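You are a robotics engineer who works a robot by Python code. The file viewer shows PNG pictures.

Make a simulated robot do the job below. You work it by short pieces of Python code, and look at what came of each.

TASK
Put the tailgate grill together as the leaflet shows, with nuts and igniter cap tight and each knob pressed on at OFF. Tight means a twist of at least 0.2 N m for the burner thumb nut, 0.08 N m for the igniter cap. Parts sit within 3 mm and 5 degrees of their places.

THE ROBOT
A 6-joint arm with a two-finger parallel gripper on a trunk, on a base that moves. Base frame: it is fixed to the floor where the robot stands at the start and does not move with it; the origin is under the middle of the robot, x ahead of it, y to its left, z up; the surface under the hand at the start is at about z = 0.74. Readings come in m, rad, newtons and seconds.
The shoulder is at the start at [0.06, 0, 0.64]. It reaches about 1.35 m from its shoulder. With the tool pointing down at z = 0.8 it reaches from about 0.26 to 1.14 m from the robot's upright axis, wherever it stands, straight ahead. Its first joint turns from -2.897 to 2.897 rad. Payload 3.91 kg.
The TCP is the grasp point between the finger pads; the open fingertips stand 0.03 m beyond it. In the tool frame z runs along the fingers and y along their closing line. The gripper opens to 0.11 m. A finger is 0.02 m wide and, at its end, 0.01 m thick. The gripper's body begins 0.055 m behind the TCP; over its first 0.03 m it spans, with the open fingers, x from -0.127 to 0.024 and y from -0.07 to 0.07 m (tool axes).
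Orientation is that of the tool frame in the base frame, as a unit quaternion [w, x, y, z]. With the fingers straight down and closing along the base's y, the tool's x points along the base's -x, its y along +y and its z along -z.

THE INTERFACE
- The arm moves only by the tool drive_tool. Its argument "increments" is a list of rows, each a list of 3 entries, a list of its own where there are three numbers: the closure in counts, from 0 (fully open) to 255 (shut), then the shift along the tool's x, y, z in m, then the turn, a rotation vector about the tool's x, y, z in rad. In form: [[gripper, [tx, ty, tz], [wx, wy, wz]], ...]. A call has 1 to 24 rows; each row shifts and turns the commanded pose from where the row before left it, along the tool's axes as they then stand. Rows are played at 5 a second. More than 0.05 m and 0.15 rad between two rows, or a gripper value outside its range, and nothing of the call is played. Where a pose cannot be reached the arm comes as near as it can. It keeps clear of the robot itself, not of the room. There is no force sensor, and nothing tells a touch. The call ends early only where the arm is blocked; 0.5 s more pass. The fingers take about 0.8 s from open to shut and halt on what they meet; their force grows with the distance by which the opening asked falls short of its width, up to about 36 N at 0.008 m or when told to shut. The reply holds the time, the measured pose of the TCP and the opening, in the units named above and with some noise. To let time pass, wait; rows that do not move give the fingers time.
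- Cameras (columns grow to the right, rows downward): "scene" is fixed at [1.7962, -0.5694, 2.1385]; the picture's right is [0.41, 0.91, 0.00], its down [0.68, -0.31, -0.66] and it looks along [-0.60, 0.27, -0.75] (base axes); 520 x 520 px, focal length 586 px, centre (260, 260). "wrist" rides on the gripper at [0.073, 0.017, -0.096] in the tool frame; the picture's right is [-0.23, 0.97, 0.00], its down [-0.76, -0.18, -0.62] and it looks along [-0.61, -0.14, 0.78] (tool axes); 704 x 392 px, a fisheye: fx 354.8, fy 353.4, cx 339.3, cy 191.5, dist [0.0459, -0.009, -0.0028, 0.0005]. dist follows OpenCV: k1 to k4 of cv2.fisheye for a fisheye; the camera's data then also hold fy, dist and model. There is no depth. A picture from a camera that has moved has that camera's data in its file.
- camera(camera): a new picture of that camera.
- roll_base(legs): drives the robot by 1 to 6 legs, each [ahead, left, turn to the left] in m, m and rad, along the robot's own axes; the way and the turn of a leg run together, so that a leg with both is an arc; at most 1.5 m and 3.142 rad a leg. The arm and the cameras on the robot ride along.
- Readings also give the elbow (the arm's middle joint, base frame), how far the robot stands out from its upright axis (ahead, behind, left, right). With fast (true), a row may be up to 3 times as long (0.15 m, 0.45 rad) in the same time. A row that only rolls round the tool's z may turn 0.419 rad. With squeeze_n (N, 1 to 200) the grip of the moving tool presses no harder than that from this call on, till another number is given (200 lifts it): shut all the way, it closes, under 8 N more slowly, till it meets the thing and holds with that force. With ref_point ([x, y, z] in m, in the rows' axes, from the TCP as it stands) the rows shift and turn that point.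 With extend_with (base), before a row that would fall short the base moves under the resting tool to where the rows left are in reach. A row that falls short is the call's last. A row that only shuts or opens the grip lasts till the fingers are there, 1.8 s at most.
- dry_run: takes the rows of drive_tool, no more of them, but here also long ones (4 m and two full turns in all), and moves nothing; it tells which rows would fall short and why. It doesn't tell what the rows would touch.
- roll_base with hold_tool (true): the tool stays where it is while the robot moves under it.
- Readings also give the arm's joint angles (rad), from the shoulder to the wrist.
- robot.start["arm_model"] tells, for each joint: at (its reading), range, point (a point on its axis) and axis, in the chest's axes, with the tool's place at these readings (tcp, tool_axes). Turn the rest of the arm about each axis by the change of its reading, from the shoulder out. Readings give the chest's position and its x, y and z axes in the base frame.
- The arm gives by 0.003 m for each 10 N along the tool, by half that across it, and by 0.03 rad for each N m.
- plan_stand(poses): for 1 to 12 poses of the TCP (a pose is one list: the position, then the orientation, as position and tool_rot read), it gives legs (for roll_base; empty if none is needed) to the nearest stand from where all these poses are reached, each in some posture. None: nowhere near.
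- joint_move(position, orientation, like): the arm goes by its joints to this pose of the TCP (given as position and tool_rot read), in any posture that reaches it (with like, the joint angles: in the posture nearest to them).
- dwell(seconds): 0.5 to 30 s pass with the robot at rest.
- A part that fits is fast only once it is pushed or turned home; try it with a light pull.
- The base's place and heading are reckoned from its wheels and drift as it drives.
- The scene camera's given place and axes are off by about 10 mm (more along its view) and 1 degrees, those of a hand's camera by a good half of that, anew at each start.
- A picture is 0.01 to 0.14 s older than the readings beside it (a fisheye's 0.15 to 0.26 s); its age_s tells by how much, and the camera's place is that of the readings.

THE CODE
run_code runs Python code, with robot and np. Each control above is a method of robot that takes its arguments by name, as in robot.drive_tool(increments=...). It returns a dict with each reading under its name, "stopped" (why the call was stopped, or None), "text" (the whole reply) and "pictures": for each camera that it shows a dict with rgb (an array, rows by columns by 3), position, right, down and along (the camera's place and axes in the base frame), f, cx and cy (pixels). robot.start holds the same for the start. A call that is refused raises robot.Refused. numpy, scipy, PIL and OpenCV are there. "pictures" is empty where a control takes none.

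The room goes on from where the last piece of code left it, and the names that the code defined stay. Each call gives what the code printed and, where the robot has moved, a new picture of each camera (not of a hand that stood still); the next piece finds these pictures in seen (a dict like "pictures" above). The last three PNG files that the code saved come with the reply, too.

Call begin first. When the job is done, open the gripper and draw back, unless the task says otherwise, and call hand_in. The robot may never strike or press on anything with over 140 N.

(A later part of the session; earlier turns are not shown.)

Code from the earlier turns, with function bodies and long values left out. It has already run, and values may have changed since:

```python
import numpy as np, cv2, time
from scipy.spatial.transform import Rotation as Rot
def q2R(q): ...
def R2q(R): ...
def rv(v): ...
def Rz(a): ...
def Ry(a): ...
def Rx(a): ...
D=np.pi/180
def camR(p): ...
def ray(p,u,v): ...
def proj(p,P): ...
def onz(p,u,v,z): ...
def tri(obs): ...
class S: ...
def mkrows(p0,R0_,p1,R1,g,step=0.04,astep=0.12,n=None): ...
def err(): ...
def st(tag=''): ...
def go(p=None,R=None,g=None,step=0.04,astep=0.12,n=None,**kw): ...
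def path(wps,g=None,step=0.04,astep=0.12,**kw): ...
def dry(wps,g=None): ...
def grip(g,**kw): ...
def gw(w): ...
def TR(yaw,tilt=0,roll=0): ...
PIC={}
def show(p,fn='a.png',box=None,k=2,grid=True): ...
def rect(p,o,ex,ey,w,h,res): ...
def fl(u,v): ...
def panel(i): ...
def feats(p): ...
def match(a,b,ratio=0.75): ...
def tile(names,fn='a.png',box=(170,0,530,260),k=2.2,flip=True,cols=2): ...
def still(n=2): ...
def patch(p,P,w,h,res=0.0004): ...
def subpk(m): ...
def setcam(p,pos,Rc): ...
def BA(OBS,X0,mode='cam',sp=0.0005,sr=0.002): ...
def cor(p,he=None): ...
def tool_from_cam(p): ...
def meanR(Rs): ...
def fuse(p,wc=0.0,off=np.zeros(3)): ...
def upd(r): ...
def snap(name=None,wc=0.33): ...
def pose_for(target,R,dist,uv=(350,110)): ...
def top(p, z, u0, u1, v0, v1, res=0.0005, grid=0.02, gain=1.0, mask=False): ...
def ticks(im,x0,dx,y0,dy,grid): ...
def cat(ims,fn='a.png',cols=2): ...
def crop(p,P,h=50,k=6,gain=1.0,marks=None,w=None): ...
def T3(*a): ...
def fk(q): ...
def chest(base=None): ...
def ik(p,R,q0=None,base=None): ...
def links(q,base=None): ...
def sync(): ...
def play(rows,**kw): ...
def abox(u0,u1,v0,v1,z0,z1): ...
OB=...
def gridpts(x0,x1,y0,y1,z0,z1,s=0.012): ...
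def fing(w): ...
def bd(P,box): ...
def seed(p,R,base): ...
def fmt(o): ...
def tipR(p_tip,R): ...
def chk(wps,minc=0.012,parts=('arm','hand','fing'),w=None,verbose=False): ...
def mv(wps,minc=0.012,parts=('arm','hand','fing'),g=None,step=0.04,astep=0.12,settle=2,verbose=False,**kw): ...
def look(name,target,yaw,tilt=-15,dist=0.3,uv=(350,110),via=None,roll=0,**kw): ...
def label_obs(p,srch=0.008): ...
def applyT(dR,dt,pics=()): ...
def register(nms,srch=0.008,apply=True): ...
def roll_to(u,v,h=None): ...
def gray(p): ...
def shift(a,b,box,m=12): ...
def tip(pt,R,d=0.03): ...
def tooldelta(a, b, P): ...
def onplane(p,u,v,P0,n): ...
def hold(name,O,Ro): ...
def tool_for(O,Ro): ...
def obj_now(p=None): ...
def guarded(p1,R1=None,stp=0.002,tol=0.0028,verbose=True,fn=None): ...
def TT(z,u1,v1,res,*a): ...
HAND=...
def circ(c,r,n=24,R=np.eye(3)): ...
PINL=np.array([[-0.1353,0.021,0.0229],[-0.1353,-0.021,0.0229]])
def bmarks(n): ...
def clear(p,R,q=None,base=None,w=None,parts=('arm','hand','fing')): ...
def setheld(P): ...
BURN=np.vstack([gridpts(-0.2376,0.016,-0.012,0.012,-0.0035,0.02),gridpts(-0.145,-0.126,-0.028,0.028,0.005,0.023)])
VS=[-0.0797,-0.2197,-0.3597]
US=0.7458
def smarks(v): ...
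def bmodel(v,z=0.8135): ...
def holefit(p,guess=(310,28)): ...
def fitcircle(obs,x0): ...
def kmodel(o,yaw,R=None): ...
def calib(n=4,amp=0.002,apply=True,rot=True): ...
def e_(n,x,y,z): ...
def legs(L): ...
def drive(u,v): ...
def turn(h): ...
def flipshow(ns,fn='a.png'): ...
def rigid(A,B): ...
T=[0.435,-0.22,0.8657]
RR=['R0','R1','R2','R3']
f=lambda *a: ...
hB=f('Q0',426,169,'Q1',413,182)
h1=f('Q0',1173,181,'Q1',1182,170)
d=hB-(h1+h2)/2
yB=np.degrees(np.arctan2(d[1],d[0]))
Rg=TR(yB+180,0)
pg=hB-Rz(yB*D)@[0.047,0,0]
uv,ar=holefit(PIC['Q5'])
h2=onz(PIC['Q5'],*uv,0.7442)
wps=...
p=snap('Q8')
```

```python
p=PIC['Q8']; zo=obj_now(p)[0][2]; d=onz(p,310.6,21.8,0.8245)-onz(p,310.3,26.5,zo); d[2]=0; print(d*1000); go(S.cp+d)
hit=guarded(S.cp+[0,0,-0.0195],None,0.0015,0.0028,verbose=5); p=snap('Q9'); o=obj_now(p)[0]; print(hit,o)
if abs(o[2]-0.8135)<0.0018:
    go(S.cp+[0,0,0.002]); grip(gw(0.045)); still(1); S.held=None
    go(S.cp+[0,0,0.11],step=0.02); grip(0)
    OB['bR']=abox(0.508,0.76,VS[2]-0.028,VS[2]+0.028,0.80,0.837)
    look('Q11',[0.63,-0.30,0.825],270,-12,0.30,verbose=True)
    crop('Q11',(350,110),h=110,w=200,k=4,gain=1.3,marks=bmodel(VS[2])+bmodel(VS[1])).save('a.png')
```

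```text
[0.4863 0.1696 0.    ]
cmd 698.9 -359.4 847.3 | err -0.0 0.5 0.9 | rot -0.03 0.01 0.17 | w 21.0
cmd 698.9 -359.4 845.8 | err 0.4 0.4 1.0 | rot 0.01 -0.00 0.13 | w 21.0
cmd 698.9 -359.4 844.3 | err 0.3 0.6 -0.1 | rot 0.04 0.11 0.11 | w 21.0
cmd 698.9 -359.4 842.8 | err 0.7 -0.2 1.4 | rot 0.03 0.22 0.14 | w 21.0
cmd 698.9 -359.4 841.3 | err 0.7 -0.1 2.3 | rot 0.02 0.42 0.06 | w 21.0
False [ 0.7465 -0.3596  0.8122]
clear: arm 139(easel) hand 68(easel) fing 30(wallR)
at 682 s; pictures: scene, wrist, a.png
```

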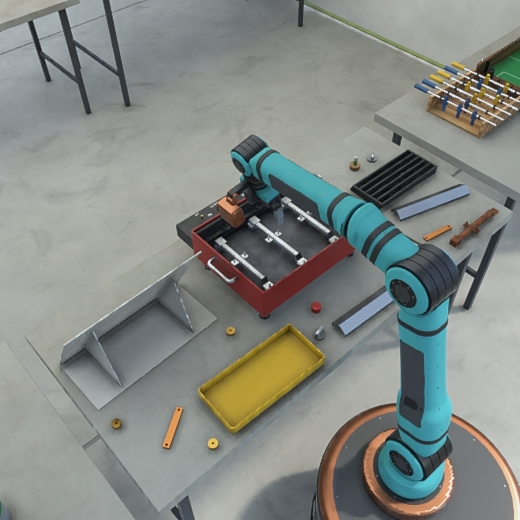

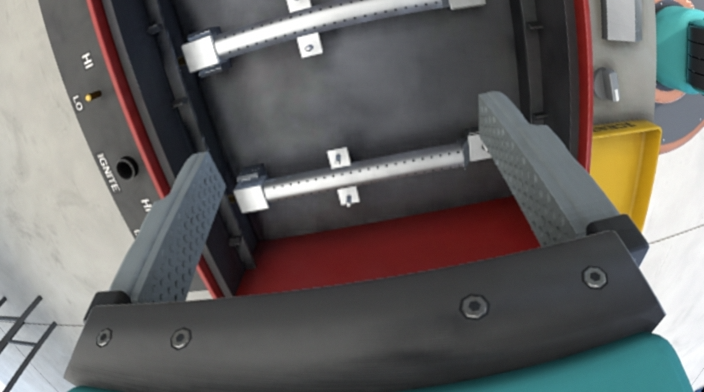

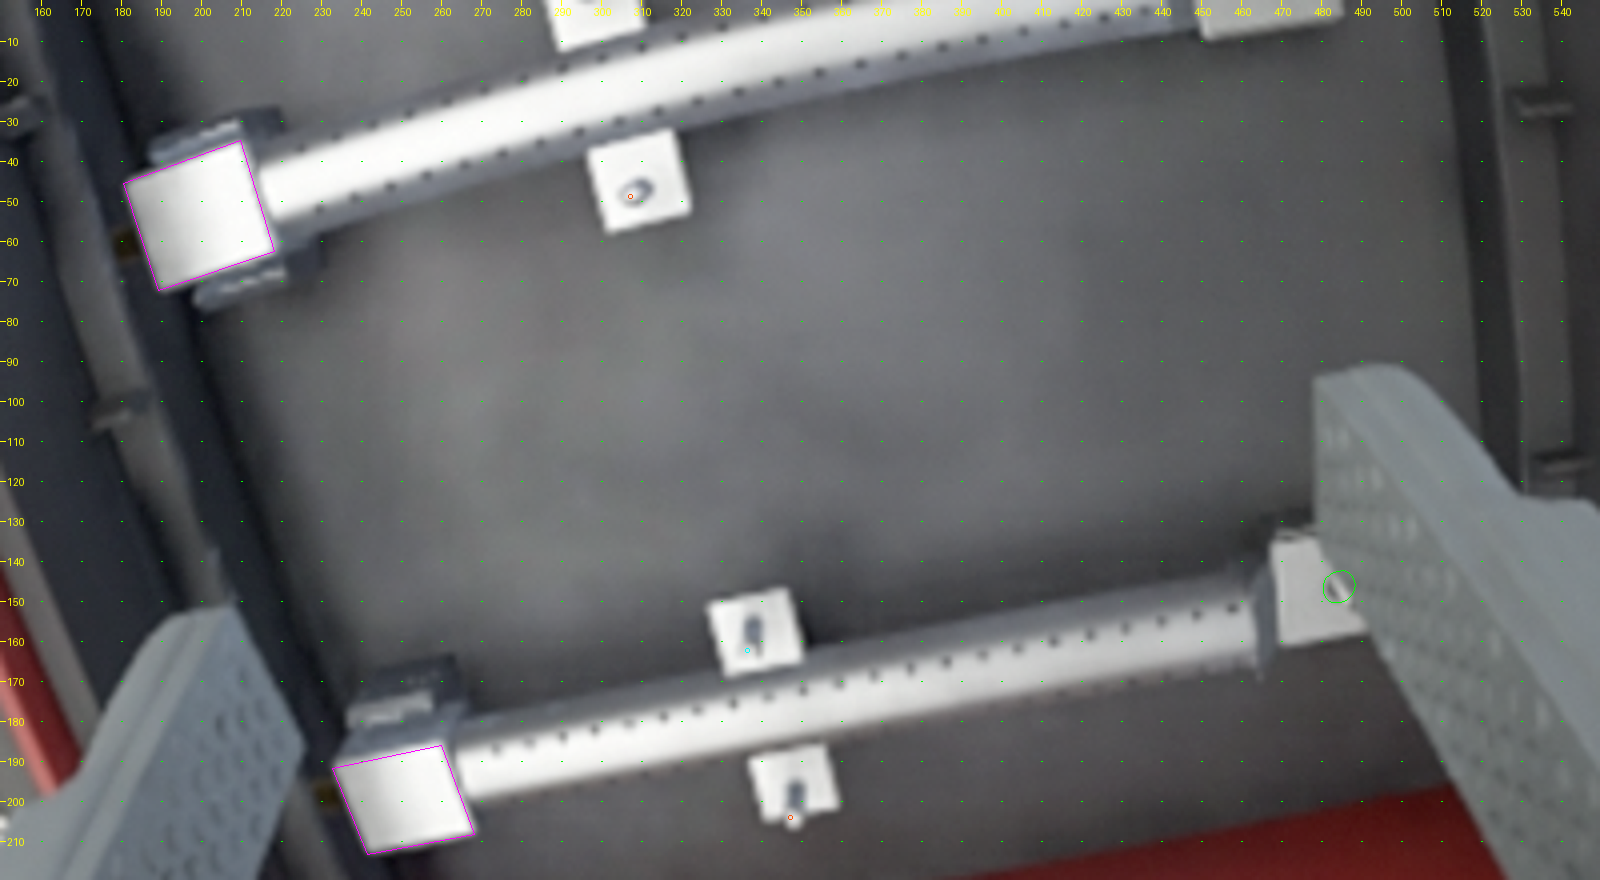

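```python
look('S0',[US-0.008,VS[1],0.82],270,20,0.215,via=[(S.cp+[0,0.1,0.01],None)],verbose=True)
look('S1',[US-0.008,VS[1],0.82],270,-20,0.215,verbose=True)
N3=[0.9865,-0.774,0.75]
mv([([0.85,-0.3,1.03],TR(240,0)),([0.97,-0.7,1.0],TR(240,0))])
look('N5',N3,240,-20,0.19,verbose=True); look('N6',N3,150,20,0.19,verbose=True)
cat([crop('S0',[US-0.008,VS[1],0.82],h=50,k=6,gain=1.2),crop('S1',[US-0.008,VS[1],0.82],h=50,k=6,gain=1.2),crop('N5',N3,h=50,k=6),crop('N6',N3,h=50,k=6)],'a.png')
```

```text
clear: arm 95(wallB) hand 44(wallB) fing -5(wallB)
Traceback (most recent call last):
  File "code79", line 2, in <module>
    look('S0',[US-0.008,VS[1],0.82],270,20,0.215,via=[(S.cp+[0,0.1,0.01],None)],verbose=True)
    ~~~~^^^^^^^^^^^^^^^^^^^^^^^^^^^^^^^^^^^^^^^^^^^^^^^^^^^^^^^^^^^^^^^^^^^^^^^^^^^^^^^^^^^^^
  File "code32", line 24, in look
    mv((via or [])+[(tp,R)],**kw); return snap(name)
    ~~^^^^^^^^^^^^^^^^^^^^^^^^^^^
  File "code32", line 18, in mv
    chk(wps,minc,parts,None if g is None else max(S.w,0.11*(1-g/255)),verbose)
    ~~~^^^^^^^^^^^^^^^^^^^^^^^^^^^^^^^^^^^^^^^^^^^^^^^^^^^^^^^^^^^^^^^^^^^^^^^
  File "code32", line 15, in chk
    if v[0]<minc: raise RuntimeError('clearance %s %s'%(k,v))
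                  ^^^^^^^^^^^^^^^^^^^^^^^^^^^^^^^^^^^^^^^^^^^
RuntimeError: clearance fing (np.float64(-0.004879883498109472), 'wallB', array([ 0.7371, -0.1653,  0.9071]))
at 682 s; pictures: none, as the robot has not moved
```

```python
look('S0',[US-0.008,VS[1],0.82],270,18,0.255,via=[(S.cp+[0,0.1,0.01],None)],verbose=True)
look('S1',[US-0.008,VS[1],0.82],270,-20,0.235,verbose=True)
N3=[0.9865,-0.774,0.75]
mv([([0.85,-0.3,1.03],TR(240,0)),([0.97,-0.7,1.0],TR(240,0))])
look('N5',N3,240,-20,0.19,verbose=True); look('N6',N3,150,20,0.19,verbose=True)
cat([crop('S0',[US-0.008,VS[1],0.82],h=50,k=6,gain=1.2),crop('S1',[US-0.008,VS[1],0.82],h=50,k=6,gain=1.2),crop('N5',N3,h=50,k=6),crop('N6',N3,h=50,k=6)],'a.png')
```

```text
clear: arm 125(wallB) hand 78(wallB) fing 6(wallB)
Traceback (most recent call last):
  File "code80", line 2, in <module>
    look('S0',[US-0.008,VS[1],0.82],270,18,0.255,via=[(S.cp+[0,0.1,0.01],None)],verbose=True)
    ~~~~^^^^^^^^^^^^^^^^^^^^^^^^^^^^^^^^^^^^^^^^^^^^^^^^^^^^^^^^^^^^^^^^^^^^^^^^^^^^^^^^^^^^^
  File "code32", line 24, in look
    mv((via or [])+[(tp,R)],**kw); return snap(name)
    ~~^^^^^^^^^^^^^^^^^^^^^^^^^^^
  File "code32", line 18, in mv
    chk(wps,minc,parts,None if g is None else max(S.w,0.11*(1-g/255)),verbose)
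    ~~~^^^^^^^^^^^^^^^^^^^^^^^^^^^^^^^^^^^^^^^^^^^^^^^^^^^^^^^^^^^^^^^^^^^^^^^
  File "code32", line 15, in chk
    if v[0]<minc: raise RuntimeError('clearance %s %s'%(k,v))
                  ^^^^^^^^^^^^^^^^^^^^^^^^^^^^^^^^^^^^^^^^^^^
RuntimeError: clearance fing (np.float64(0.005659355642823327), 'wallB', array([ 0.7399, -0.1408,  0.9378]))
at 682 s; pictures: none, as the robot has not moved
```

```python
look('S0',[US-0.008,VS[1],0.82],270,18,0.275,via=[(S.cp+[0,0.1,0.01],None)],verbose=True)
look('S1',[US-0.008,VS[1],0.82],270,-20,0.24,verbose=True)
N3=[0.9865,-0.774,0.75]
mv([([0.85,-0.3,1.03],TR(240,0)),([0.97,-0.7,1.0],TR(240,0))])
look('N5',N3,240,-20,0.19,verbose=True); look('N6',N3,150,20,0.19,verbose=True)
cat([crop('S0',[US-0.008,VS[1],0.82],h=40,k=8,gain=1.2),crop('S1',[US-0.008,VS[1],0.82],h=40,k=8,gain=1.2),crop('N5',N3,h=40,k=8),crop('N6',N3,h=40,k=8)],'a.png')
```

```text
clear: arm 138(wallB) hand 92(wallL) fing 20(wallB)
clear: arm 132(wallB) hand 52(wallB) fing 14(wallB)
clear: arm 161(scrap) hand 51(tabR) fing 32(scrap)
clear: arm 153(scrap) hand 58(tabR) fing 26(scrap)
at 698 s; pictures: scene, wrist, a.png
```

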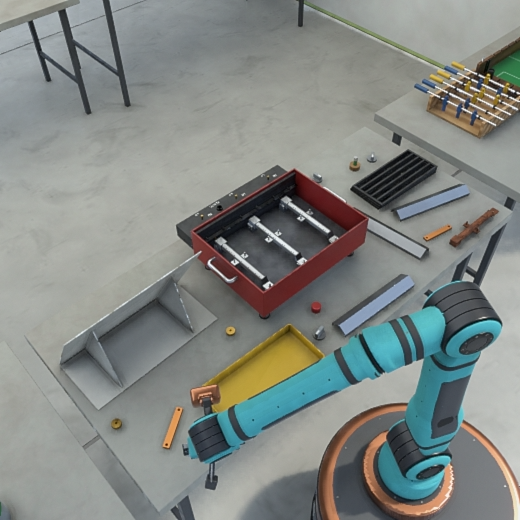

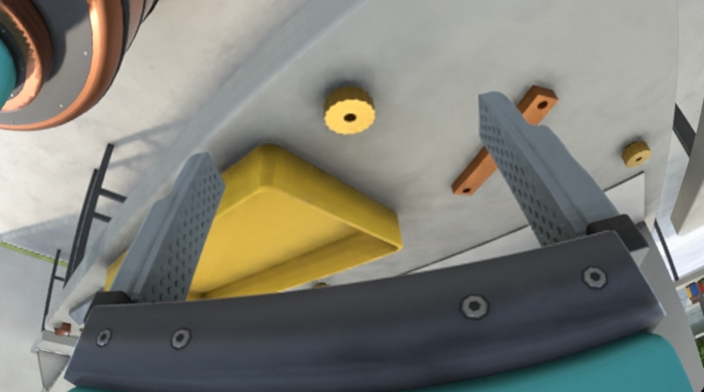

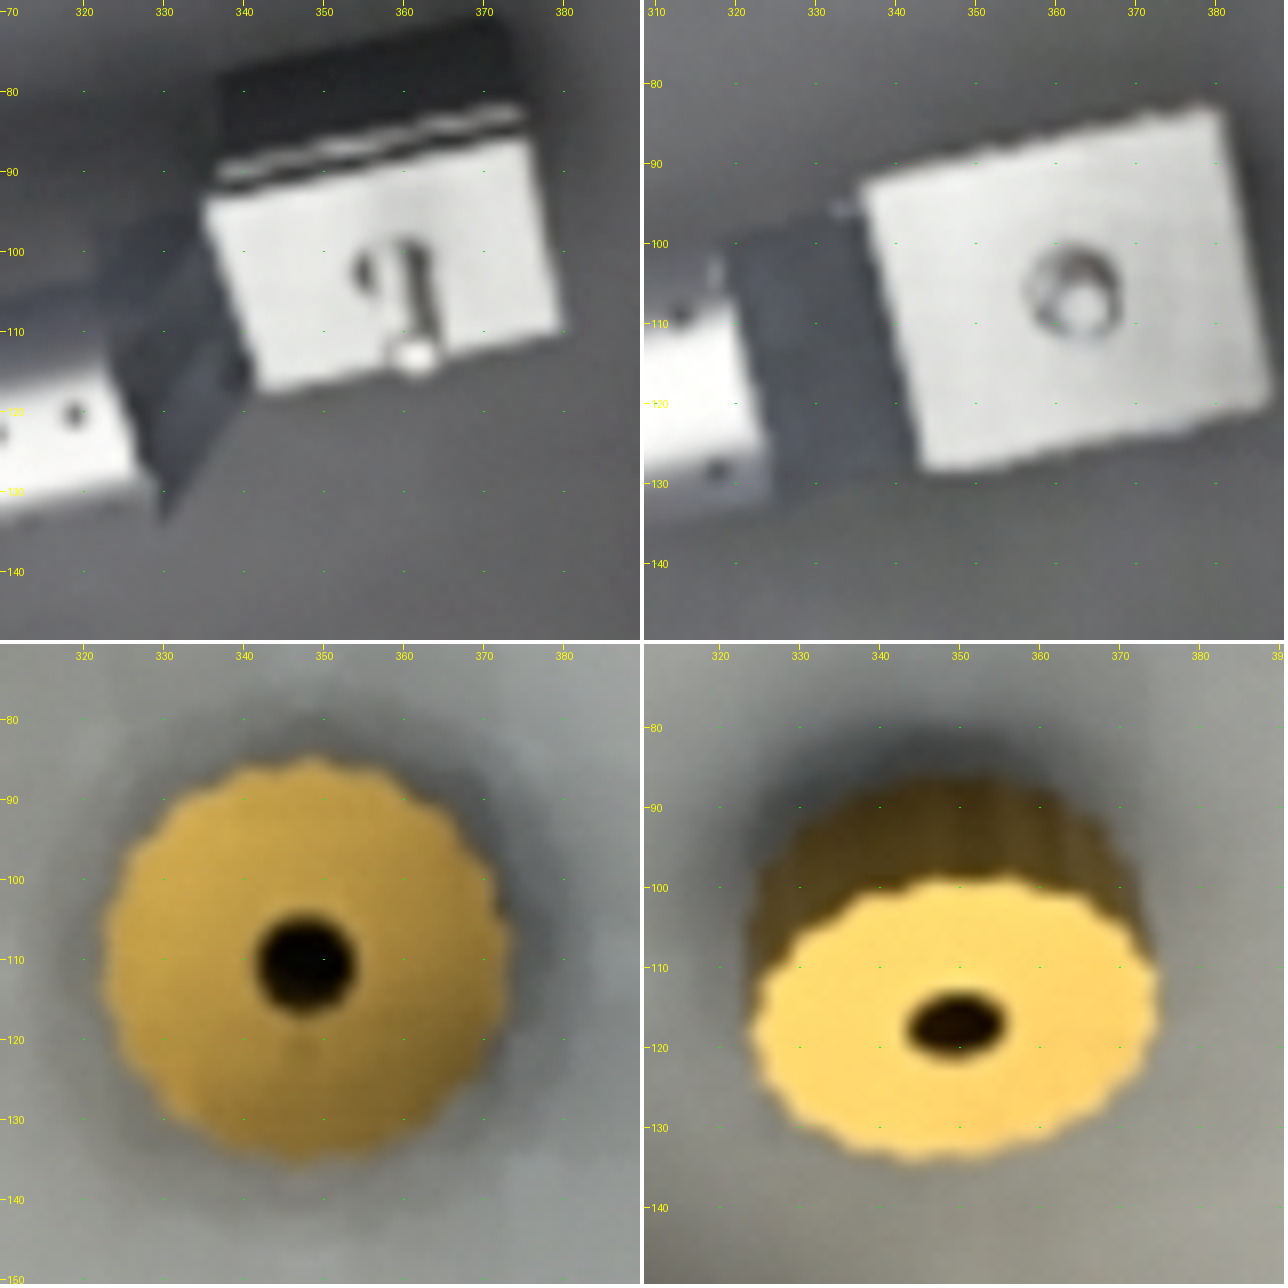

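```python
n3=T3('N5',347.8,110.7,'N6',349.5,117.3,'Q3',679.5,201)
n3=T3('N5',347.8,110.7,'N6',349.5,117.3)
print('R',np.linalg.norm(onz(PIC['N5'],322.3,110,n3[2])-onz(PIC['N5'],373.5,110,n3[2]))/2,'hole',np.linalg.norm(onz(PIC['N5'],341.5,110.5,n3[2])-onz(PIC['N5'],354,110.5,n3[2])))
for z in (0.7405,): print(np.linalg.norm(onz(PIC['N6'],348,85.7,z)[:2]-n3[:2]))
print('stud',T3('S0',361.3,113,'S1',363.5,107.7))
print('ramp top',T3('S0',329.8,134.5,'S1',324.5,132)); print('tab',T3('S0',342,117.8,'S1',343.5,128.7),T3('S0',335,93.5,'S1',335.7,92.2),T3('S0',380,110,'S1',387,120))
```

```text
[ 986.6 -772.1  754.1] [0.8, 0.6, 0.4]
[ 986.3 -772.1  753.4] [0.5, 0.5]
R 0.013332025895761818 hole 0.006503291081865993
0.010496656551705426
[ 746.6 -219.2  826.9] [1.1, 1.2]
stud [ 0.7466 -0.2192  0.8269]
[ 719.2 -228.7  833.3] [0.7, 0.9]
ramp top [ 0.7192 -0.2287  0.8333]
[ 729.8 -232.   814.9] [0.9, 1.0]
[ 730.1 -206.1  813.7] [0.8, 0.9]
[ 760.7 -232.   814.8] [0.6, 0.7]
tab [ 0.7298 -0.232   0.8149] [ 0.7301 -0.2061  0.8137] [ 0.7607 -0.232   0.8148]
at 698 s; pictures: none, as the robot has not moved
```

```python
def darkspot(p,P,rad=14,pct=(3,60)):
    uv=proj(p,P); g=gray(p); x0,y0=int(uv[0])-rad,max(0,int(uv[1])-rad); t=g[y0:y0+2*rad+1,x0:x0+2*rad+1]
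    t4=cv2.resize(t,None,fx=4,fy=4,interpolation=cv2.INTER_CUBIC)
    th=(np.percentile(t,pct[0])+np.percentile(t,pct[1]))/2; n,lab,stt,cen=cv2.connectedComponentsWithStats((t4<th).astype(np.uint8))
    c0=(uv-[x0,y0])*4; k=min([k for k in range(1,n) if stt[k,4]>100],key=lambda k:np.linalg.norm(cen[k]-c0))
    return (cen[k]+0.5)/4-0.5+[x0,y0],stt[k,4]/16
ZN=0.7535
def nmarks(o,R=np.eye(3)): return [circ(o,0.00325,R=R),circ(o,0.0132,R=R),circ(o-R@[0,0,0.010],0.0132,R=R)]
def pick_nut(n,yaw,tag,via=None):
    Rg=TR(yaw,0); n=np.array([n[0],n[1],ZN]); grip(gw(0.05))
    mv((via or [])+[([n[0],n[1],0.805],Rg)],verbose=True); calib(); p=snap(tag+'a')
    uv,ar=darkspot(p,n); n2=onz(p,*uv,ZN); print('nut',n2,(n2-n)*1000,ar)
    if np.linalg.norm(n2-n)>0.004: raise RuntimeError('nut off')
    mv([([n2[0],n2[1],0.776],Rg)],minc=0.003,step=0.01); grip(255); still(2); st(); p=snap(tag+'b')
    uv,ar=darkspot(p,n2); n3=onz(p,*uv,ZN); hold(tag+'b',n3,Rz((yaw-180)*D)); print('in hand',S.ho*1000,uv,ar)
    go(S.cp+[0,0,0.03],step=0.01); still(1); p=snap(tag+'c'); print(darkspot(p,obj_now(p)[0]))
    cat([crop(tag+'a',n2,h=50,k=5,marks=nmarks(n2))]+[crop(tag+x,obj_now(tag+x)[0],h=50,k=5,marks=nmarks(*obj_now(tag+x))) for x in 'bc'],'a.png',3)
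pick_nut(n3,270,'n1',via=[([0.9865,-0.772,0.87],TR(200,0))])
```

```text
clear: arm 125(scrap) hand 89(scrap) fing 35(table)
calib mm [-0.35  1.08 -0.52] deg [0.26 0.22 0.11]
nut [ 0.9863 -0.7718  0.7535] [0.049 0.334 0.   ] 138.3125
 p [ 0.9858 -0.771   0.7759] err mm [-0.5  0.8 -0.1] deg [-0.09 -0.07 -0.03] w 0.0230 t 710.7
in hand [-1.5563 -0.2495 22.093 ] [342.3284 154.8913] 181.8125
(array([342.3348, 154.8807]), np.float64(184.5))
at 712 s; pictures: scene, wrist, a.png
```

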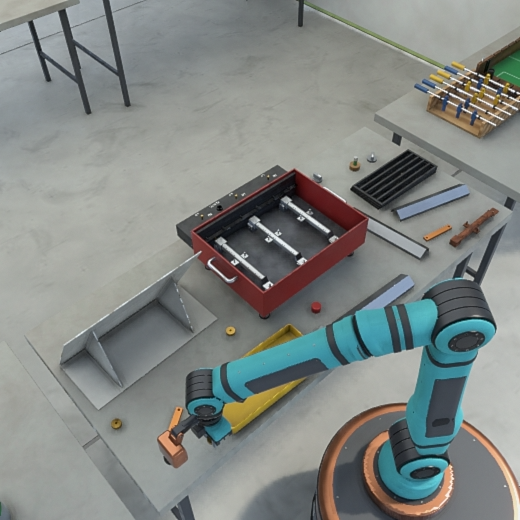

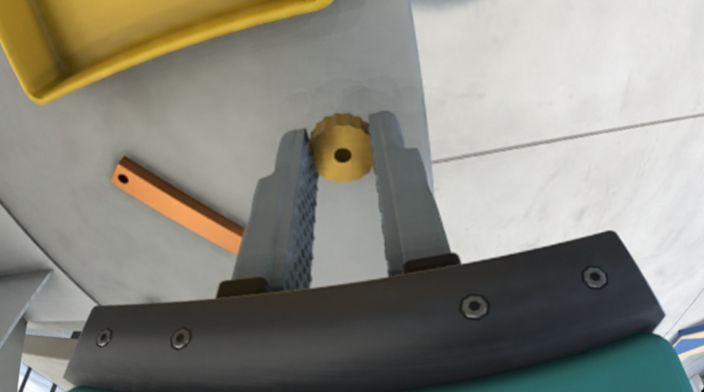

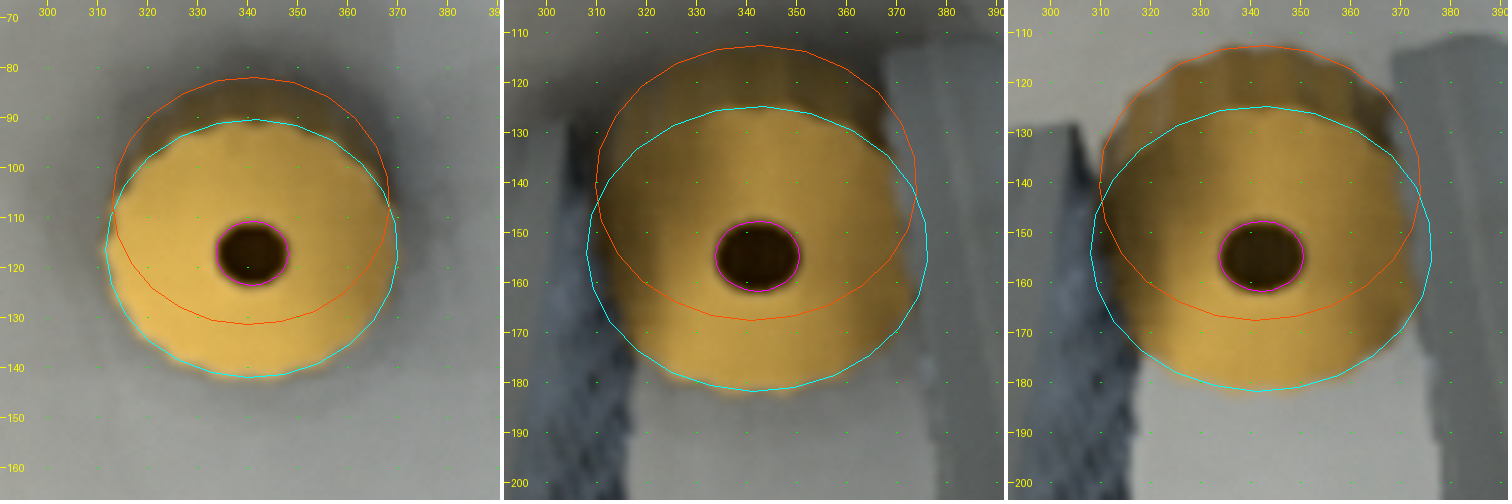

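```python
S.ho[0]=-0.0012; S.ho[1]=-0.0001
for k in ('bL','bM','bR'):
    v={'bL':VS[0],'bM':VS[1],'bR':VS[2]}[k]; OB[k]=abox(0.508,0.722,v-0.011,v+0.011,0.80,0.833)
def over_stud(i,tag,via,yaw=30):
    v=VS[i]
    mv(via+[tool_for([US,v,0.95],Rz(yaw*D)),tool_for([US,v,0.875],Rz(yaw*D))],minc=0.006,verbose=True); calib(); p=snap(tag+'d')
    crop(p,[US,v,0.8255],h=50,k=8,marks=nmarks(*obj_now(p))[1:]+[circ([US,v,0.8255],0.0022),np.array([[US+a*0.015,v+b*0.013,0.814] for a,b in[(1,1),(1,-1),(-1,-1),(-1,1),(1,1)]])]).save('a.png')
over_stud(2,'n1',[([0.97,-0.72,0.98],TR(250,0))])
```

```text
clear: arm 90(wallB) hand 32(easel) fing 17(ledB)
calib mm [0.32 0.07 0.6 ] deg [ 0.03  0.11 -0.19]
at 722 s; pictures: scene, wrist, a.png
```

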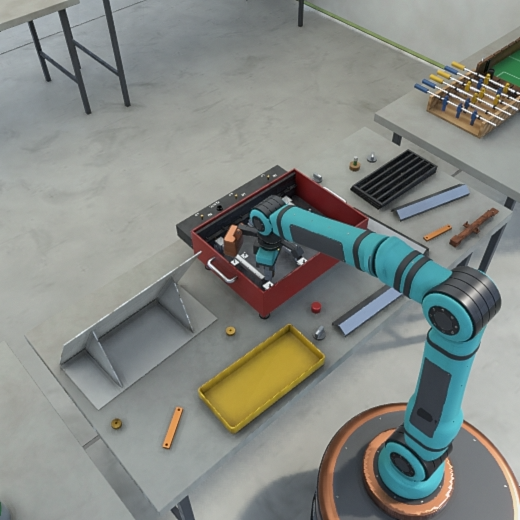

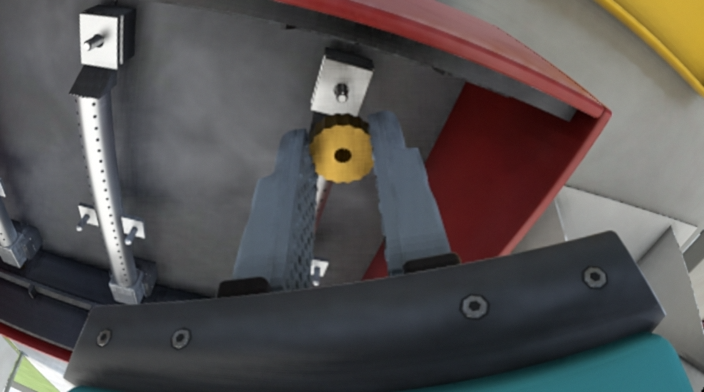

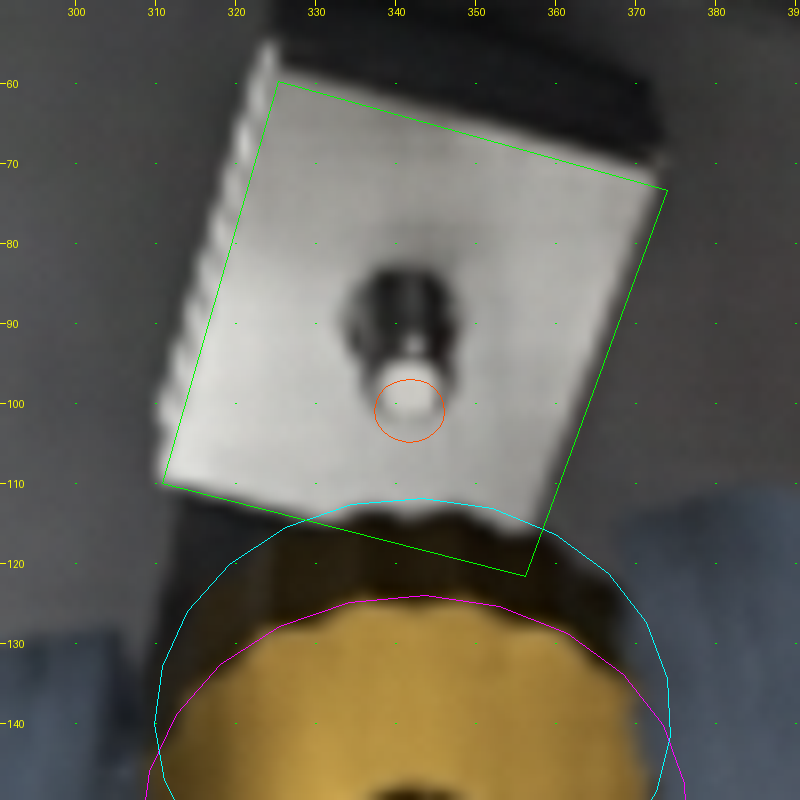

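```python
v=VS[2]
mv([tool_for([US,v,0.885],Rz(-30*D))],minc=0.006); snap('n1e')
mv([tool_for([US,v,0.885],Rz(-100*D))],minc=0.006,verbose=True); snap('n1f')
mv([tool_for([US,v,0.885],Rz(-155*D))],minc=0.006,verbose=True); snap('n1g')
cat([crop(n,[US,v,0.8255],h=25,k=8,marks=[circ([US,v,0.8255],0.0022)]) for n in ['n1d','n1e','n1f','n1g']],'a.png',4)
```

```text
clear: arm 100(wallB) hand 62(wallB) fing 15(wallB)
clear: arm 100(wallB) hand 62(wallB) fing 16(wallB)
at 731 s; pictures: scene, wrist, a.png
```

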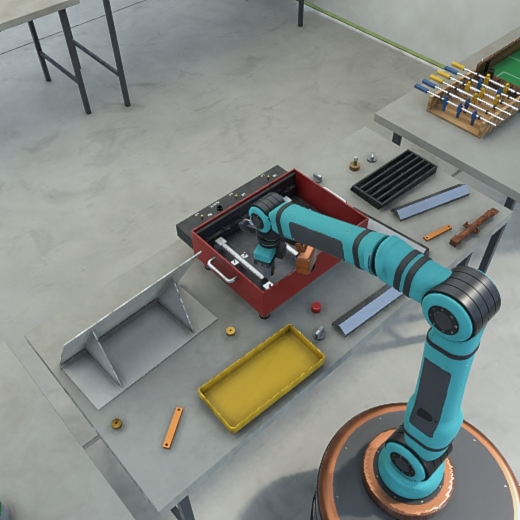

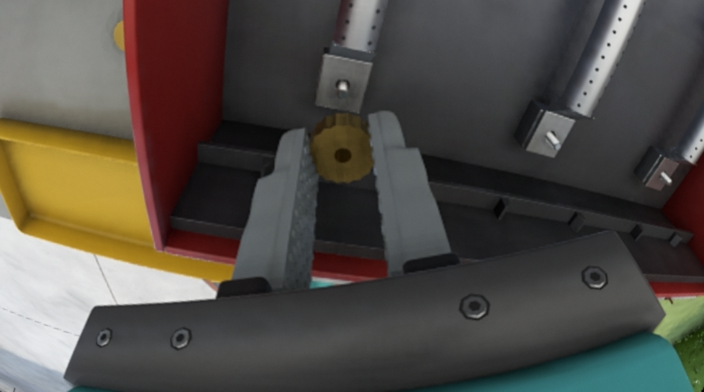

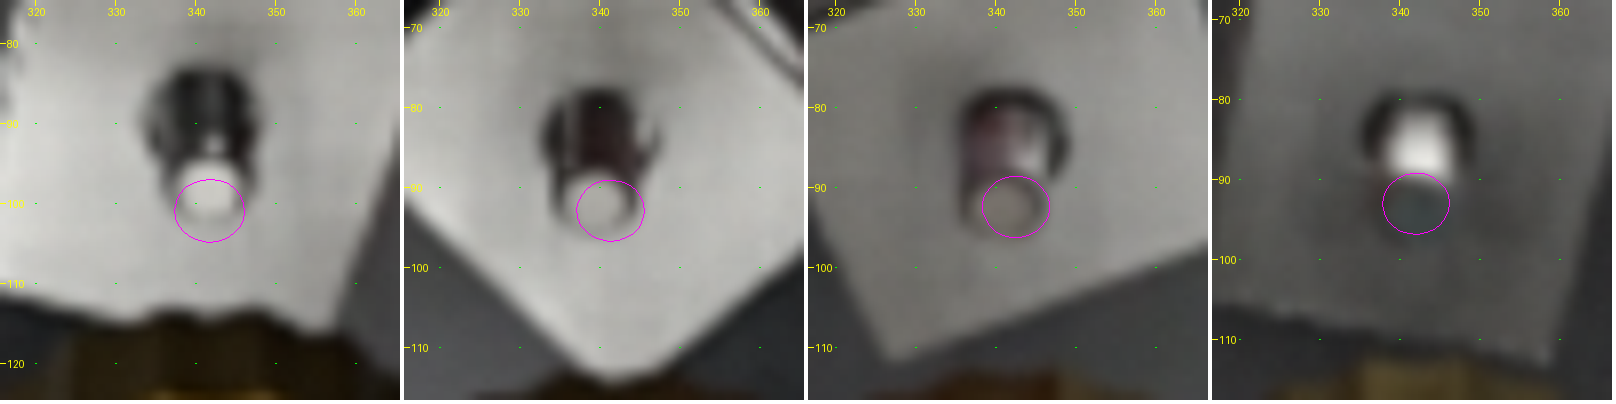

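```python
sR=T3('n1d',341.5,98.3,'n1e',339.2,91.8,'n1f',341.2,92.7,'n1g',341.8,94); print(onz(PIC['Q8'],310.6,21.8,sR[2]))
sxy=np.array([sR[0],sR[1]])
mv([tool_for([*sxy,0.885],Rz(-60*D)),tool_for([*sxy,0.885],Rz(30*D)),tool_for([*sxy,0.846],Rz(30*D))],minc=0.006,verbose=True); calib(6); snap('n1h')
hit=guarded(tool_for([*sxy,0.826],Rz(30*D))[0],None,0.001,0.0022); p=snap('n1i'); print(hit,obj_now(p)[0])
def tabm(v): return np.array([[sxy[0]+a*0.015,v+b*0.013,0.814] for a,b in[(1,1),(1,-1),(-1,-1),(-1,1),(1,1)]])
cat([crop(n,(340,135),h=60,k=5,marks=nmarks(*obj_now(n))[:2]+[tabm(sxy[1])]) for n in ['n1h','n1i']],'a.png')
```

```text
[ 746.7 -359.4  824.6] [0.1, 0.6, 0.2, 0.5]
[ 0.746  -0.3595  0.8246]
clear: arm 62(wallB) hand 23(wallB) fing 9(bR)
calib mm [ 0.78  0.15 -0.75] deg [ 0.04 -0.12  0.01]
cmd 747.9 -358.8 867.1 | err 0.3 0.4 -0.8 | rot 0.01 -0.10 -0.02 | w 23.0
cmd 747.9 -358.8 866.1 | err -0.3 0.4 0.2 | rot 0.02 -0.12 0.00 | w 23.0
cmd 747.9 -358.8 865.1 | err -0.5 -0.7 -0.4 | rot -0.02 -0.14 0.05 | w 23.0
cmd 747.9 -358.8 864.1 | err -1.1 -0.4 -0.5 | rot 0.02 -0.12 0.04 | w 23.0
cmd 747.9 -358.8 863.1 | err -1.1 -0.4 0.5 | rot 0.02 -0.12 0.04 | w 23.0
cmd 747.9 -358.8 862.1 | err -0.2 0.1 -0.1 | rot 0.06 -0.15 0.02 | w 23.0
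cmd 747.9 -358.8 861.1 | err -0.4 0.2 0.0 | rot 0.03 -0.11 -0.00 | w 23.0
cmd 747.9 -358.8 860.1 | err -1.1 0.6 -1.1 | rot 0.03 -0.10 0.04 | w 23.0
cmd 747.9 -358.8 859.1 | err -0.7 -0.3 0.0 | rot 0.03 -0.11 0.04 | w 23.0
cmd 747.9 -358.8 858.1 | err -0.1 -0.1 -0.4 | rot 0.05 -0.14 -0.00 | w 23.0
cmd 747.9 -358.8 857.1 | err -1.0 -0.4 -1.2 | rot 0.04 -0.11 -0.01 | w 23.0
cmd 747.9 -358.8 856.1 | err -0.5 -1.0 -0.3 | rot 0.01 -0.16 -0.01 | w 23.0
cmd 747.9 -358.8 855.1 | err -0.6 0.1 -1.3 | rot 0.04 -0.15 -0.02 | w 23.0
cmd 747.9 -358.8 854.1 | err -0.7 0.1 -0.3 | rot 0.04 -0.14 -0.02 | w 23.0
cmd 747.9 -358.8 853.1 | err 0.2 0.1 0.4 | rot 0.02 -0.02 -0.03 | w 23.0
cmd 747.9 -358.8 852.1 | err 0.3 -0.5 0.6 | rot -0.29 0.13 0.06 | w 23.0
cmd 747.9 -358.8 851.1 | err 0.3 -0.5 1.5 | rot -0.42 0.34 0.03 | w 23.0
cmd 747.9 -358.8 850.1 | err 0.3 -0.5 2.5 | rot -0.31 0.27 0.04 | w 23.0
True [ 0.7468 -0.3598  0.8297]
at 758 s; pictures: scene, wrist, a.png
```

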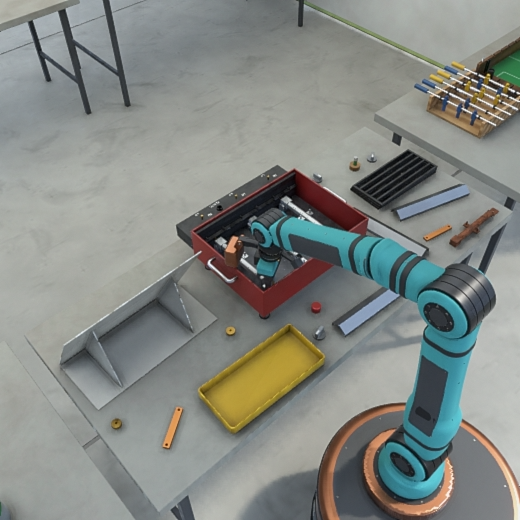

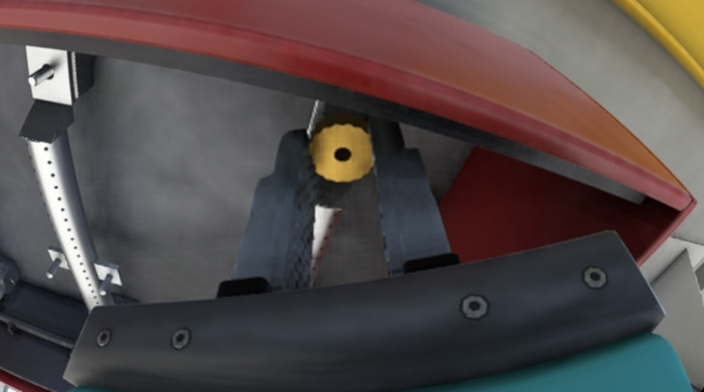

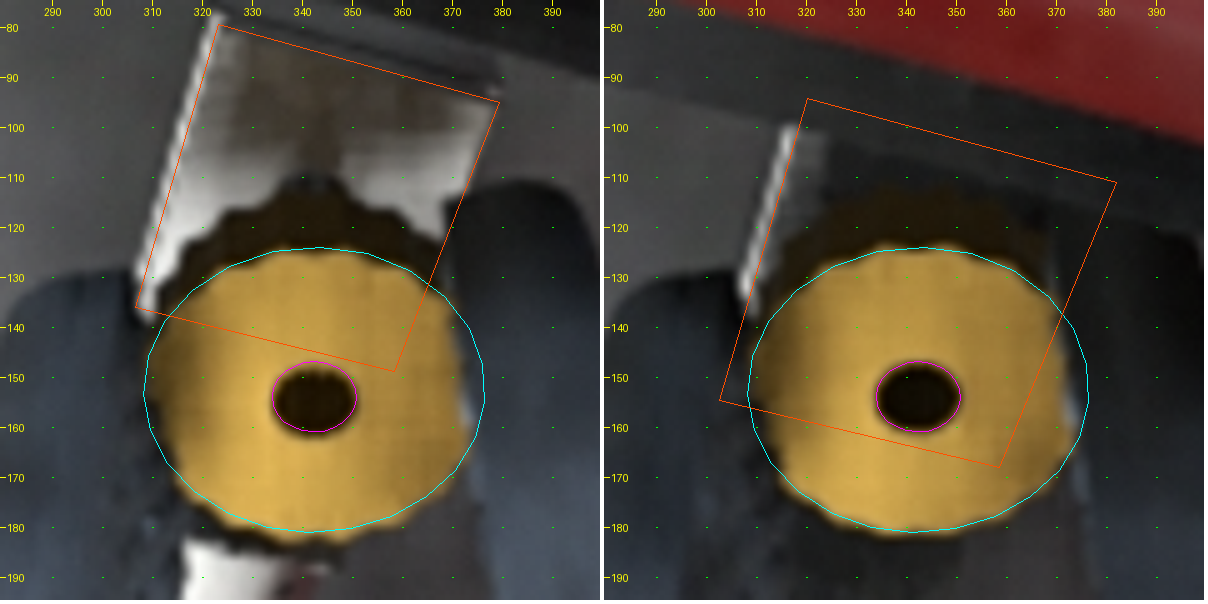

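```python
def turn_about(c,deg,dz=0.0,n=None):
    n=n or max(1,int(np.ceil(abs(deg)/5.0))); rows=[]; p,R=S.cp.copy(),S.cR.copy(); c=np.array([c[0],c[1],0.0])
    for i in range(n):
        Q=Rz(deg*D/n); p1=c+Q@(p-c)+[0,0,dz/n]; R1=Q@R; rows+=mkrows(p,R,p1,R1,S.g,n=1); p,R=p1,R1
    play(rows)
def yawof(R): return np.degrees(np.arctan2(-R[1,0],-R[0,0]))%360
def rep(tag=None):
    p=snap(tag); e=(S.mp-S.cp)*1000; a=Rot.from_matrix(S.mR@S.cR.T).as_rotvec()/D
    print('yaw %.1f cmdz %.1f z %.1f | err %.1f %.1f %.1f | rot %.2f %.2f %.2f | w %.1f q7 %.3f'%(yawof(S.cR),S.cp[2]*1000,S.mp[2]*1000,*e,*a,S.w*1000,S.q[6])); return e,a
go(S.cp+[0,0,0.0007]); still(1); rep()
for i in range(6):
    turn_about(sxy,-10,-0.0001); still(1); e,a=rep('n1t%d'%i)
    if abs(a[2])>0.8 or np.linalg.norm(e)>4: break
cat([crop('n1t%d'%j,(340,135),h=60,k=4,gain=1.5) for j in (0,i//2,i)],'a.png',3)
```

```text
yaw 210.0 cmdz 850.8 z 852.8 | err -0.1 0.1 2.0 | rot -0.33 0.46 -0.01 | w 23.0 q7 -0.499
yaw 200.0 cmdz 850.7 z 852.6 | err -0.6 0.3 1.9 | rot -0.08 0.32 0.21 | w 23.0 q7 -0.325
yaw 190.0 cmdz 850.6 z 852.6 | err -0.0 0.4 2.0 | rot -0.07 0.41 0.22 | w 23.0 q7 -0.150
yaw 180.0 cmdz 850.5 z 852.5 | err -0.3 0.1 2.0 | rot -0.02 0.36 0.29 | w 23.0 q7 0.024
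yaw 170.0 cmdz 850.4 z 851.8 | err -0.5 0.2 1.4 | rot 0.10 0.35 0.24 | w 23.0 q7 0.202
yaw 160.0 cmdz 850.3 z 851.9 | err -0.8 0.6 1.6 | rot 0.08 0.24 0.32 | w 23.0 q7 0.375
yaw 150.0 cmdz 850.2 z 851.5 | err -0.4 1.0 1.3 | rot 0.10 0.22 0.17 | w 23.0 q7 0.552
at 765 s; pictures: scene, wrist, a.png
```

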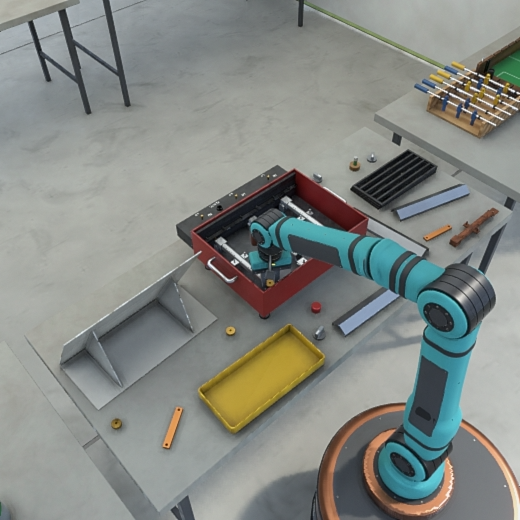

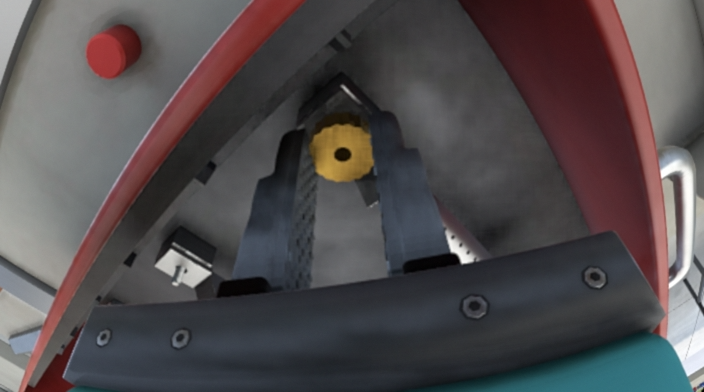

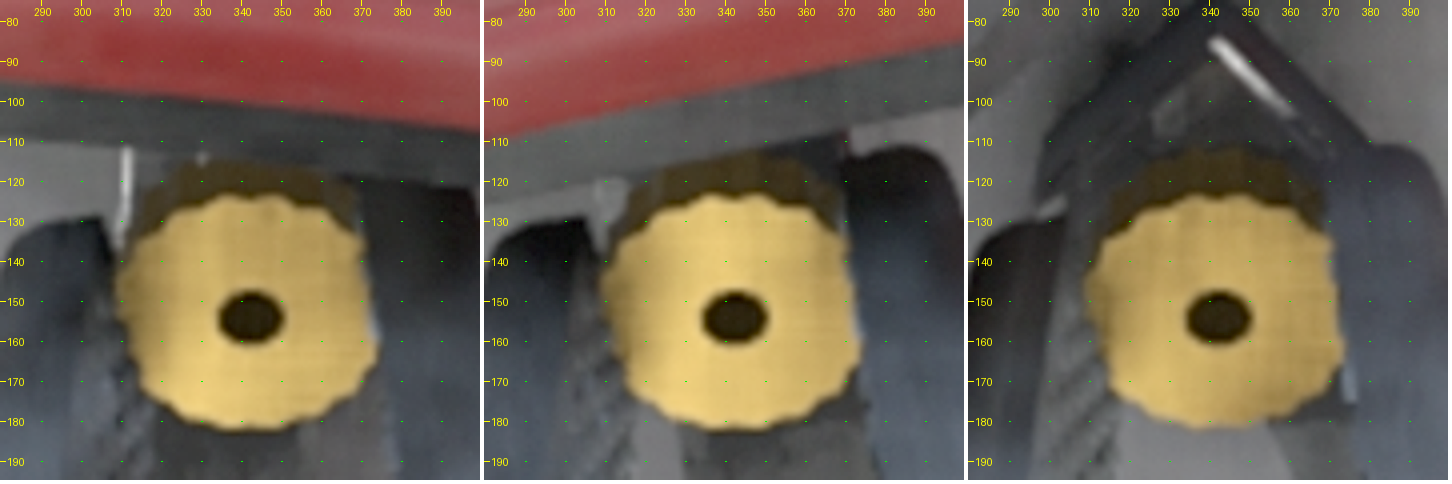

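```python
def nutz(p,xy):
    uv,ar=darkspot(p,[xy[0],xy[1],0.829]); d=ray(p,*uv); o=p['position']; t=((xy-o[:2])@d[:2])/(d[:2]@d[:2]); P=o+d*t
    return P[2],(P[:2]-xy)*1000
def stroke(xy,z,tag,lim=0.9,y0=210,y1=150,stp=10):
    go([S.cp[0],S.cp[1],max(z,S.cp[2]+0.001)]); grip(gw(0.034))
    turn_about(xy,y0-yawof(S.cR),0,n=6); go(np.r_[xy,z]); still(2); e0,a0=rep(tag+'o'); print('   nut top',nutz(PIC[tag+'o'],xy))
    grip(255); still(1); e1,a1=rep(tag+'c'); y=y0; lag=[]
    while y>y1+0.1:
        turn_about(xy,-stp,-0.00012*stp/10); y-=stp; still(1); p=snap(tag+'e'); a=Rot.from_matrix(S.mR@S.cR.T).as_rotvec()/D; e=(S.mp-S.cp)*1000
        lag.append(round(float(a[2]-a0[2]),2))
        if lag[-1]>lim or np.linalg.norm(e)>4.5: break
    print('   lag',lag,'err',np.round(e,1),'w',S.w,'yaw',round(yawof(S.cR)))
    return lag[-1]>lim
for k in range(3):
    t=stroke(sxy,0.8505,'s%d'%k)
    if t: break
cat([crop('s%d%s'%(j,x),(340,135),h=60,k=3,gain=1.5) for x in 'oce' for j in range(k+1)],'a.png',k+1)
```

```text
yaw 210.0 cmdz 850.5 z 851.5 | err 0.2 0.2 1.0 | rot -0.62 0.86 -0.05 | w 34.3 q7 -0.504
   nut top (np.float64(0.8310758351669144), array([ 0.0178, -0.0539]))
yaw 210.0 cmdz 850.5 z 851.5 | err 0.3 0.1 1.0 | rot -0.60 0.86 -0.04 | w 24.5 q7 -0.504
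   lag [0.47, 0.6, 0.29, 0.62, 0.49, 0.53] err [0.  0.1 0.9] w 0.023 yaw 150
yaw 210.0 cmdz 850.5 z 850.2 | err -0.7 0.2 -0.3 | rot -1.01 0.74 -0.21 | w 34.1 q7 -0.504
   nut top (np.float64(0.831176796134799), array([ 0.074 , -0.2172]))
yaw 210.0 cmdz 850.5 z 851.2 | err -0.4 0.1 0.7 | rot -0.98 0.75 -0.01 | w 24.4 q7 -0.508
   lag [0.59, 0.83, 0.64, 0.58, 0.82, 0.48] err [-0.7  0.3  0.7] w 0.0244 yaw 150
yaw 210.0 cmdz 850.5 z 850.0 | err -0.4 1.3 -0.5 | rot -0.62 0.93 -0.35 | w 34.2 q7 -0.499
   nut top (np.float64(0.830563374406044), array([-0.205 ,  0.6314]))
yaw 210.0 cmdz 850.5 z 849.6 | err 0.0 0.1 -0.9 | rot -0.71 1.02 -0.12 | w 24.8 q7 -0.503
   lag [0.76, 0.93] err [-1.1 -0.5  0. ] w 0.0248 yaw 190
at 795 s; pictures: scene, wrist, a.png
```

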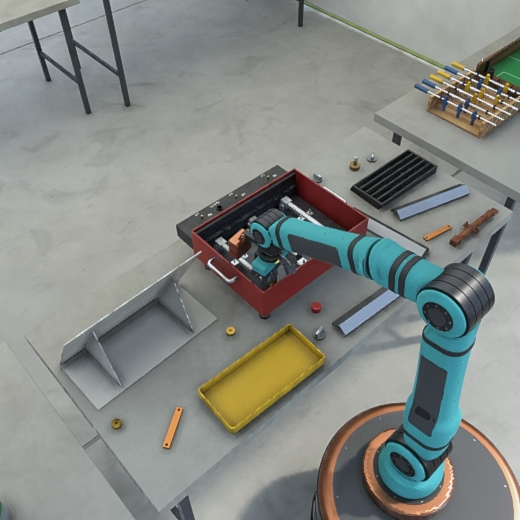

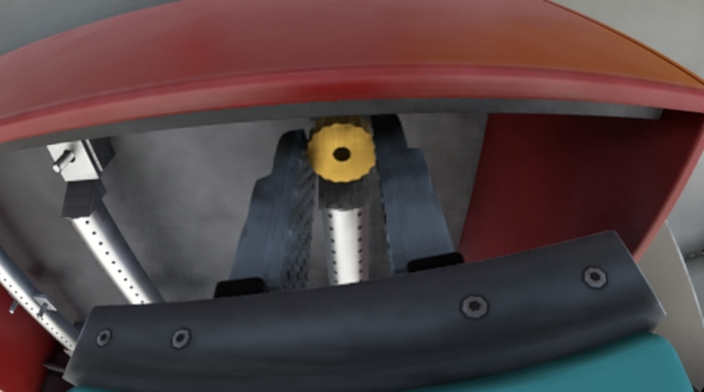

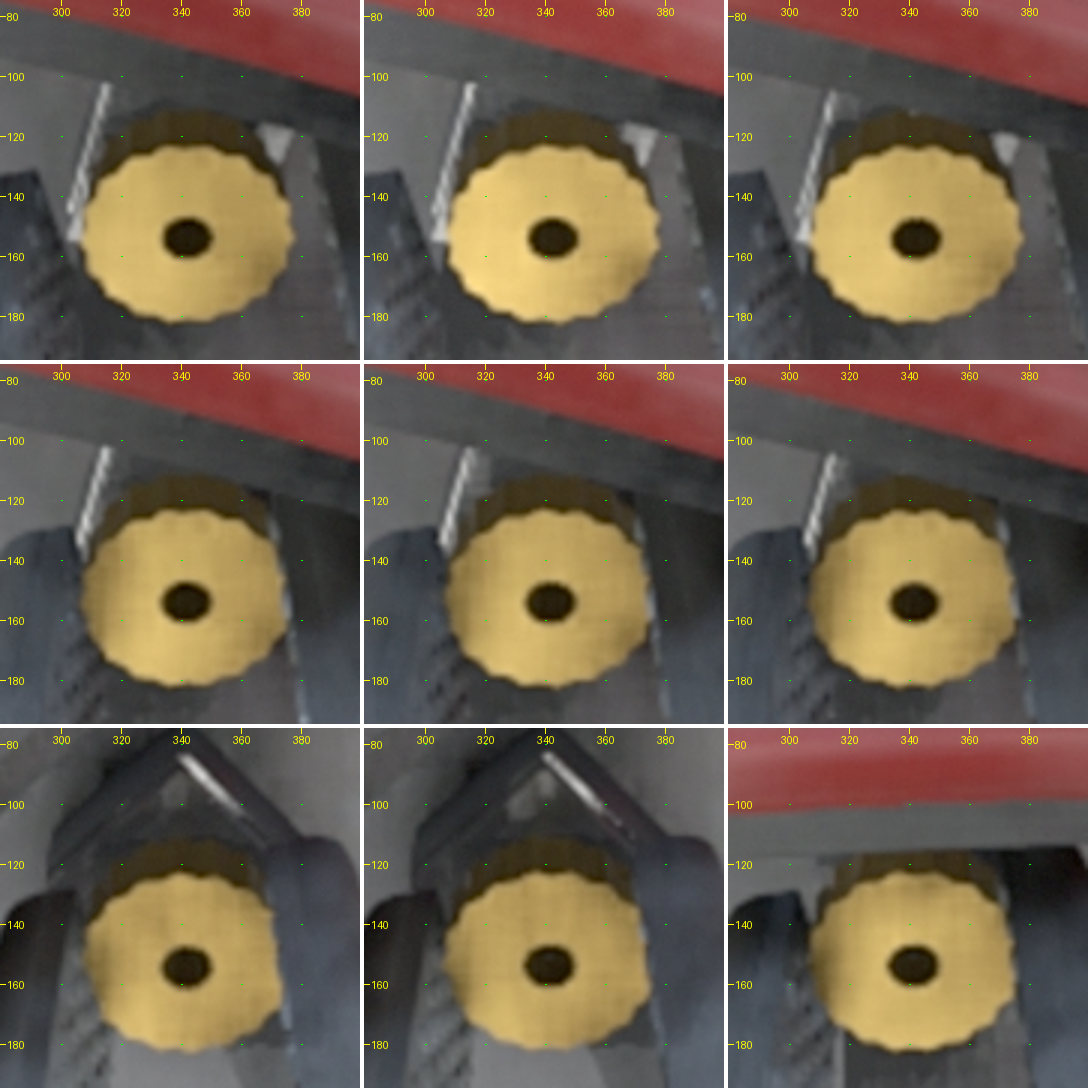

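```python
HAND=np.vstack([HAND,gridpts(-0.127,-0.075,-0.028,0.028,-0.055,-0.044,0.012)])
go(S.cp+[0,0,0.001]); grip(gw(0.034)); turn_about(sxy,195-yawof(S.cR)); go(np.r_[sxy,0.8505]); still(2); rep('f0')
for i in range(5):
    turn_about(sxy,-9); still(1); rep('f%d'%(i+1))
def knurl(p,xy,z):
    a=np.linspace(0,2*np.pi,360,endpoint=False); rr=np.linspace(0.0120,0.0138,7)
    uv,_=darkspot(p,[xy[0],xy[1],z]); c_=onz(p,*uv,z)
    P=c_+np.stack([rr[:,None]*np.cos(a),rr[:,None]*np.sin(a),0*rr[:,None]*a],-1); m=proj(p,P).astype(np.float32)
    im=cv2.remap(p['rgb'].astype(np.float32),m[...,0],m[...,1],cv2.INTER_LINEAR); s=(im[...,0]-im[...,2]).mean(0)
    y=yawof(p['fR'])*D; w=np.abs(np.cos(a-y))**4; w=w*(w>0.1); s=s-np.convolve(np.r_[s[-10:],s,s[:9]],np.ones(20)/20,'valid')
    return a,s,w
a,s,w=knurl(PIC['f0'],sxy,0.8305); print([(k,round(abs((s*w*np.exp(-1j*k*a)).sum()))) for k in range(14,25)])
```

```text
yaw 195.0 cmdz 850.5 z 848.8 | err -0.0 -0.7 -1.7 | rot -0.17 -0.03 0.16 | w 33.6 q7 -0.239
yaw 186.0 cmdz 850.5 z 848.4 | err 0.1 -0.0 -2.1 | rot -0.16 -0.06 0.41 | w 33.6 q7 -0.086
yaw 177.0 cmdz 850.5 z 848.7 | err -0.5 0.0 -1.8 | rot 0.19 0.31 0.05 | w 33.6 q7 0.082
yaw 168.0 cmdz 850.5 z 848.6 | err -0.6 -0.8 -1.9 | rot 0.21 0.09 -0.03 | w 33.6 q7 0.243
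yaw 159.0 cmdz 850.5 z 848.8 | err -0.9 -0.8 -1.7 | rot 0.15 -0.09 0.16 | w 33.6 q7 0.396
yaw 150.0 cmdz 850.5 z 848.7 | err 0.1 -0.4 -1.8 | rot -0.12 -0.05 0.08 | w 33.6 q7 0.552
[(14, 95), (15, 54), (16, 397), (17, 85), (18, 587), (19, 76), (20, 427), (21, 29), (22, 154), (23, 26), (24, 59)]
at 803 s; pictures: scene, wrist
```

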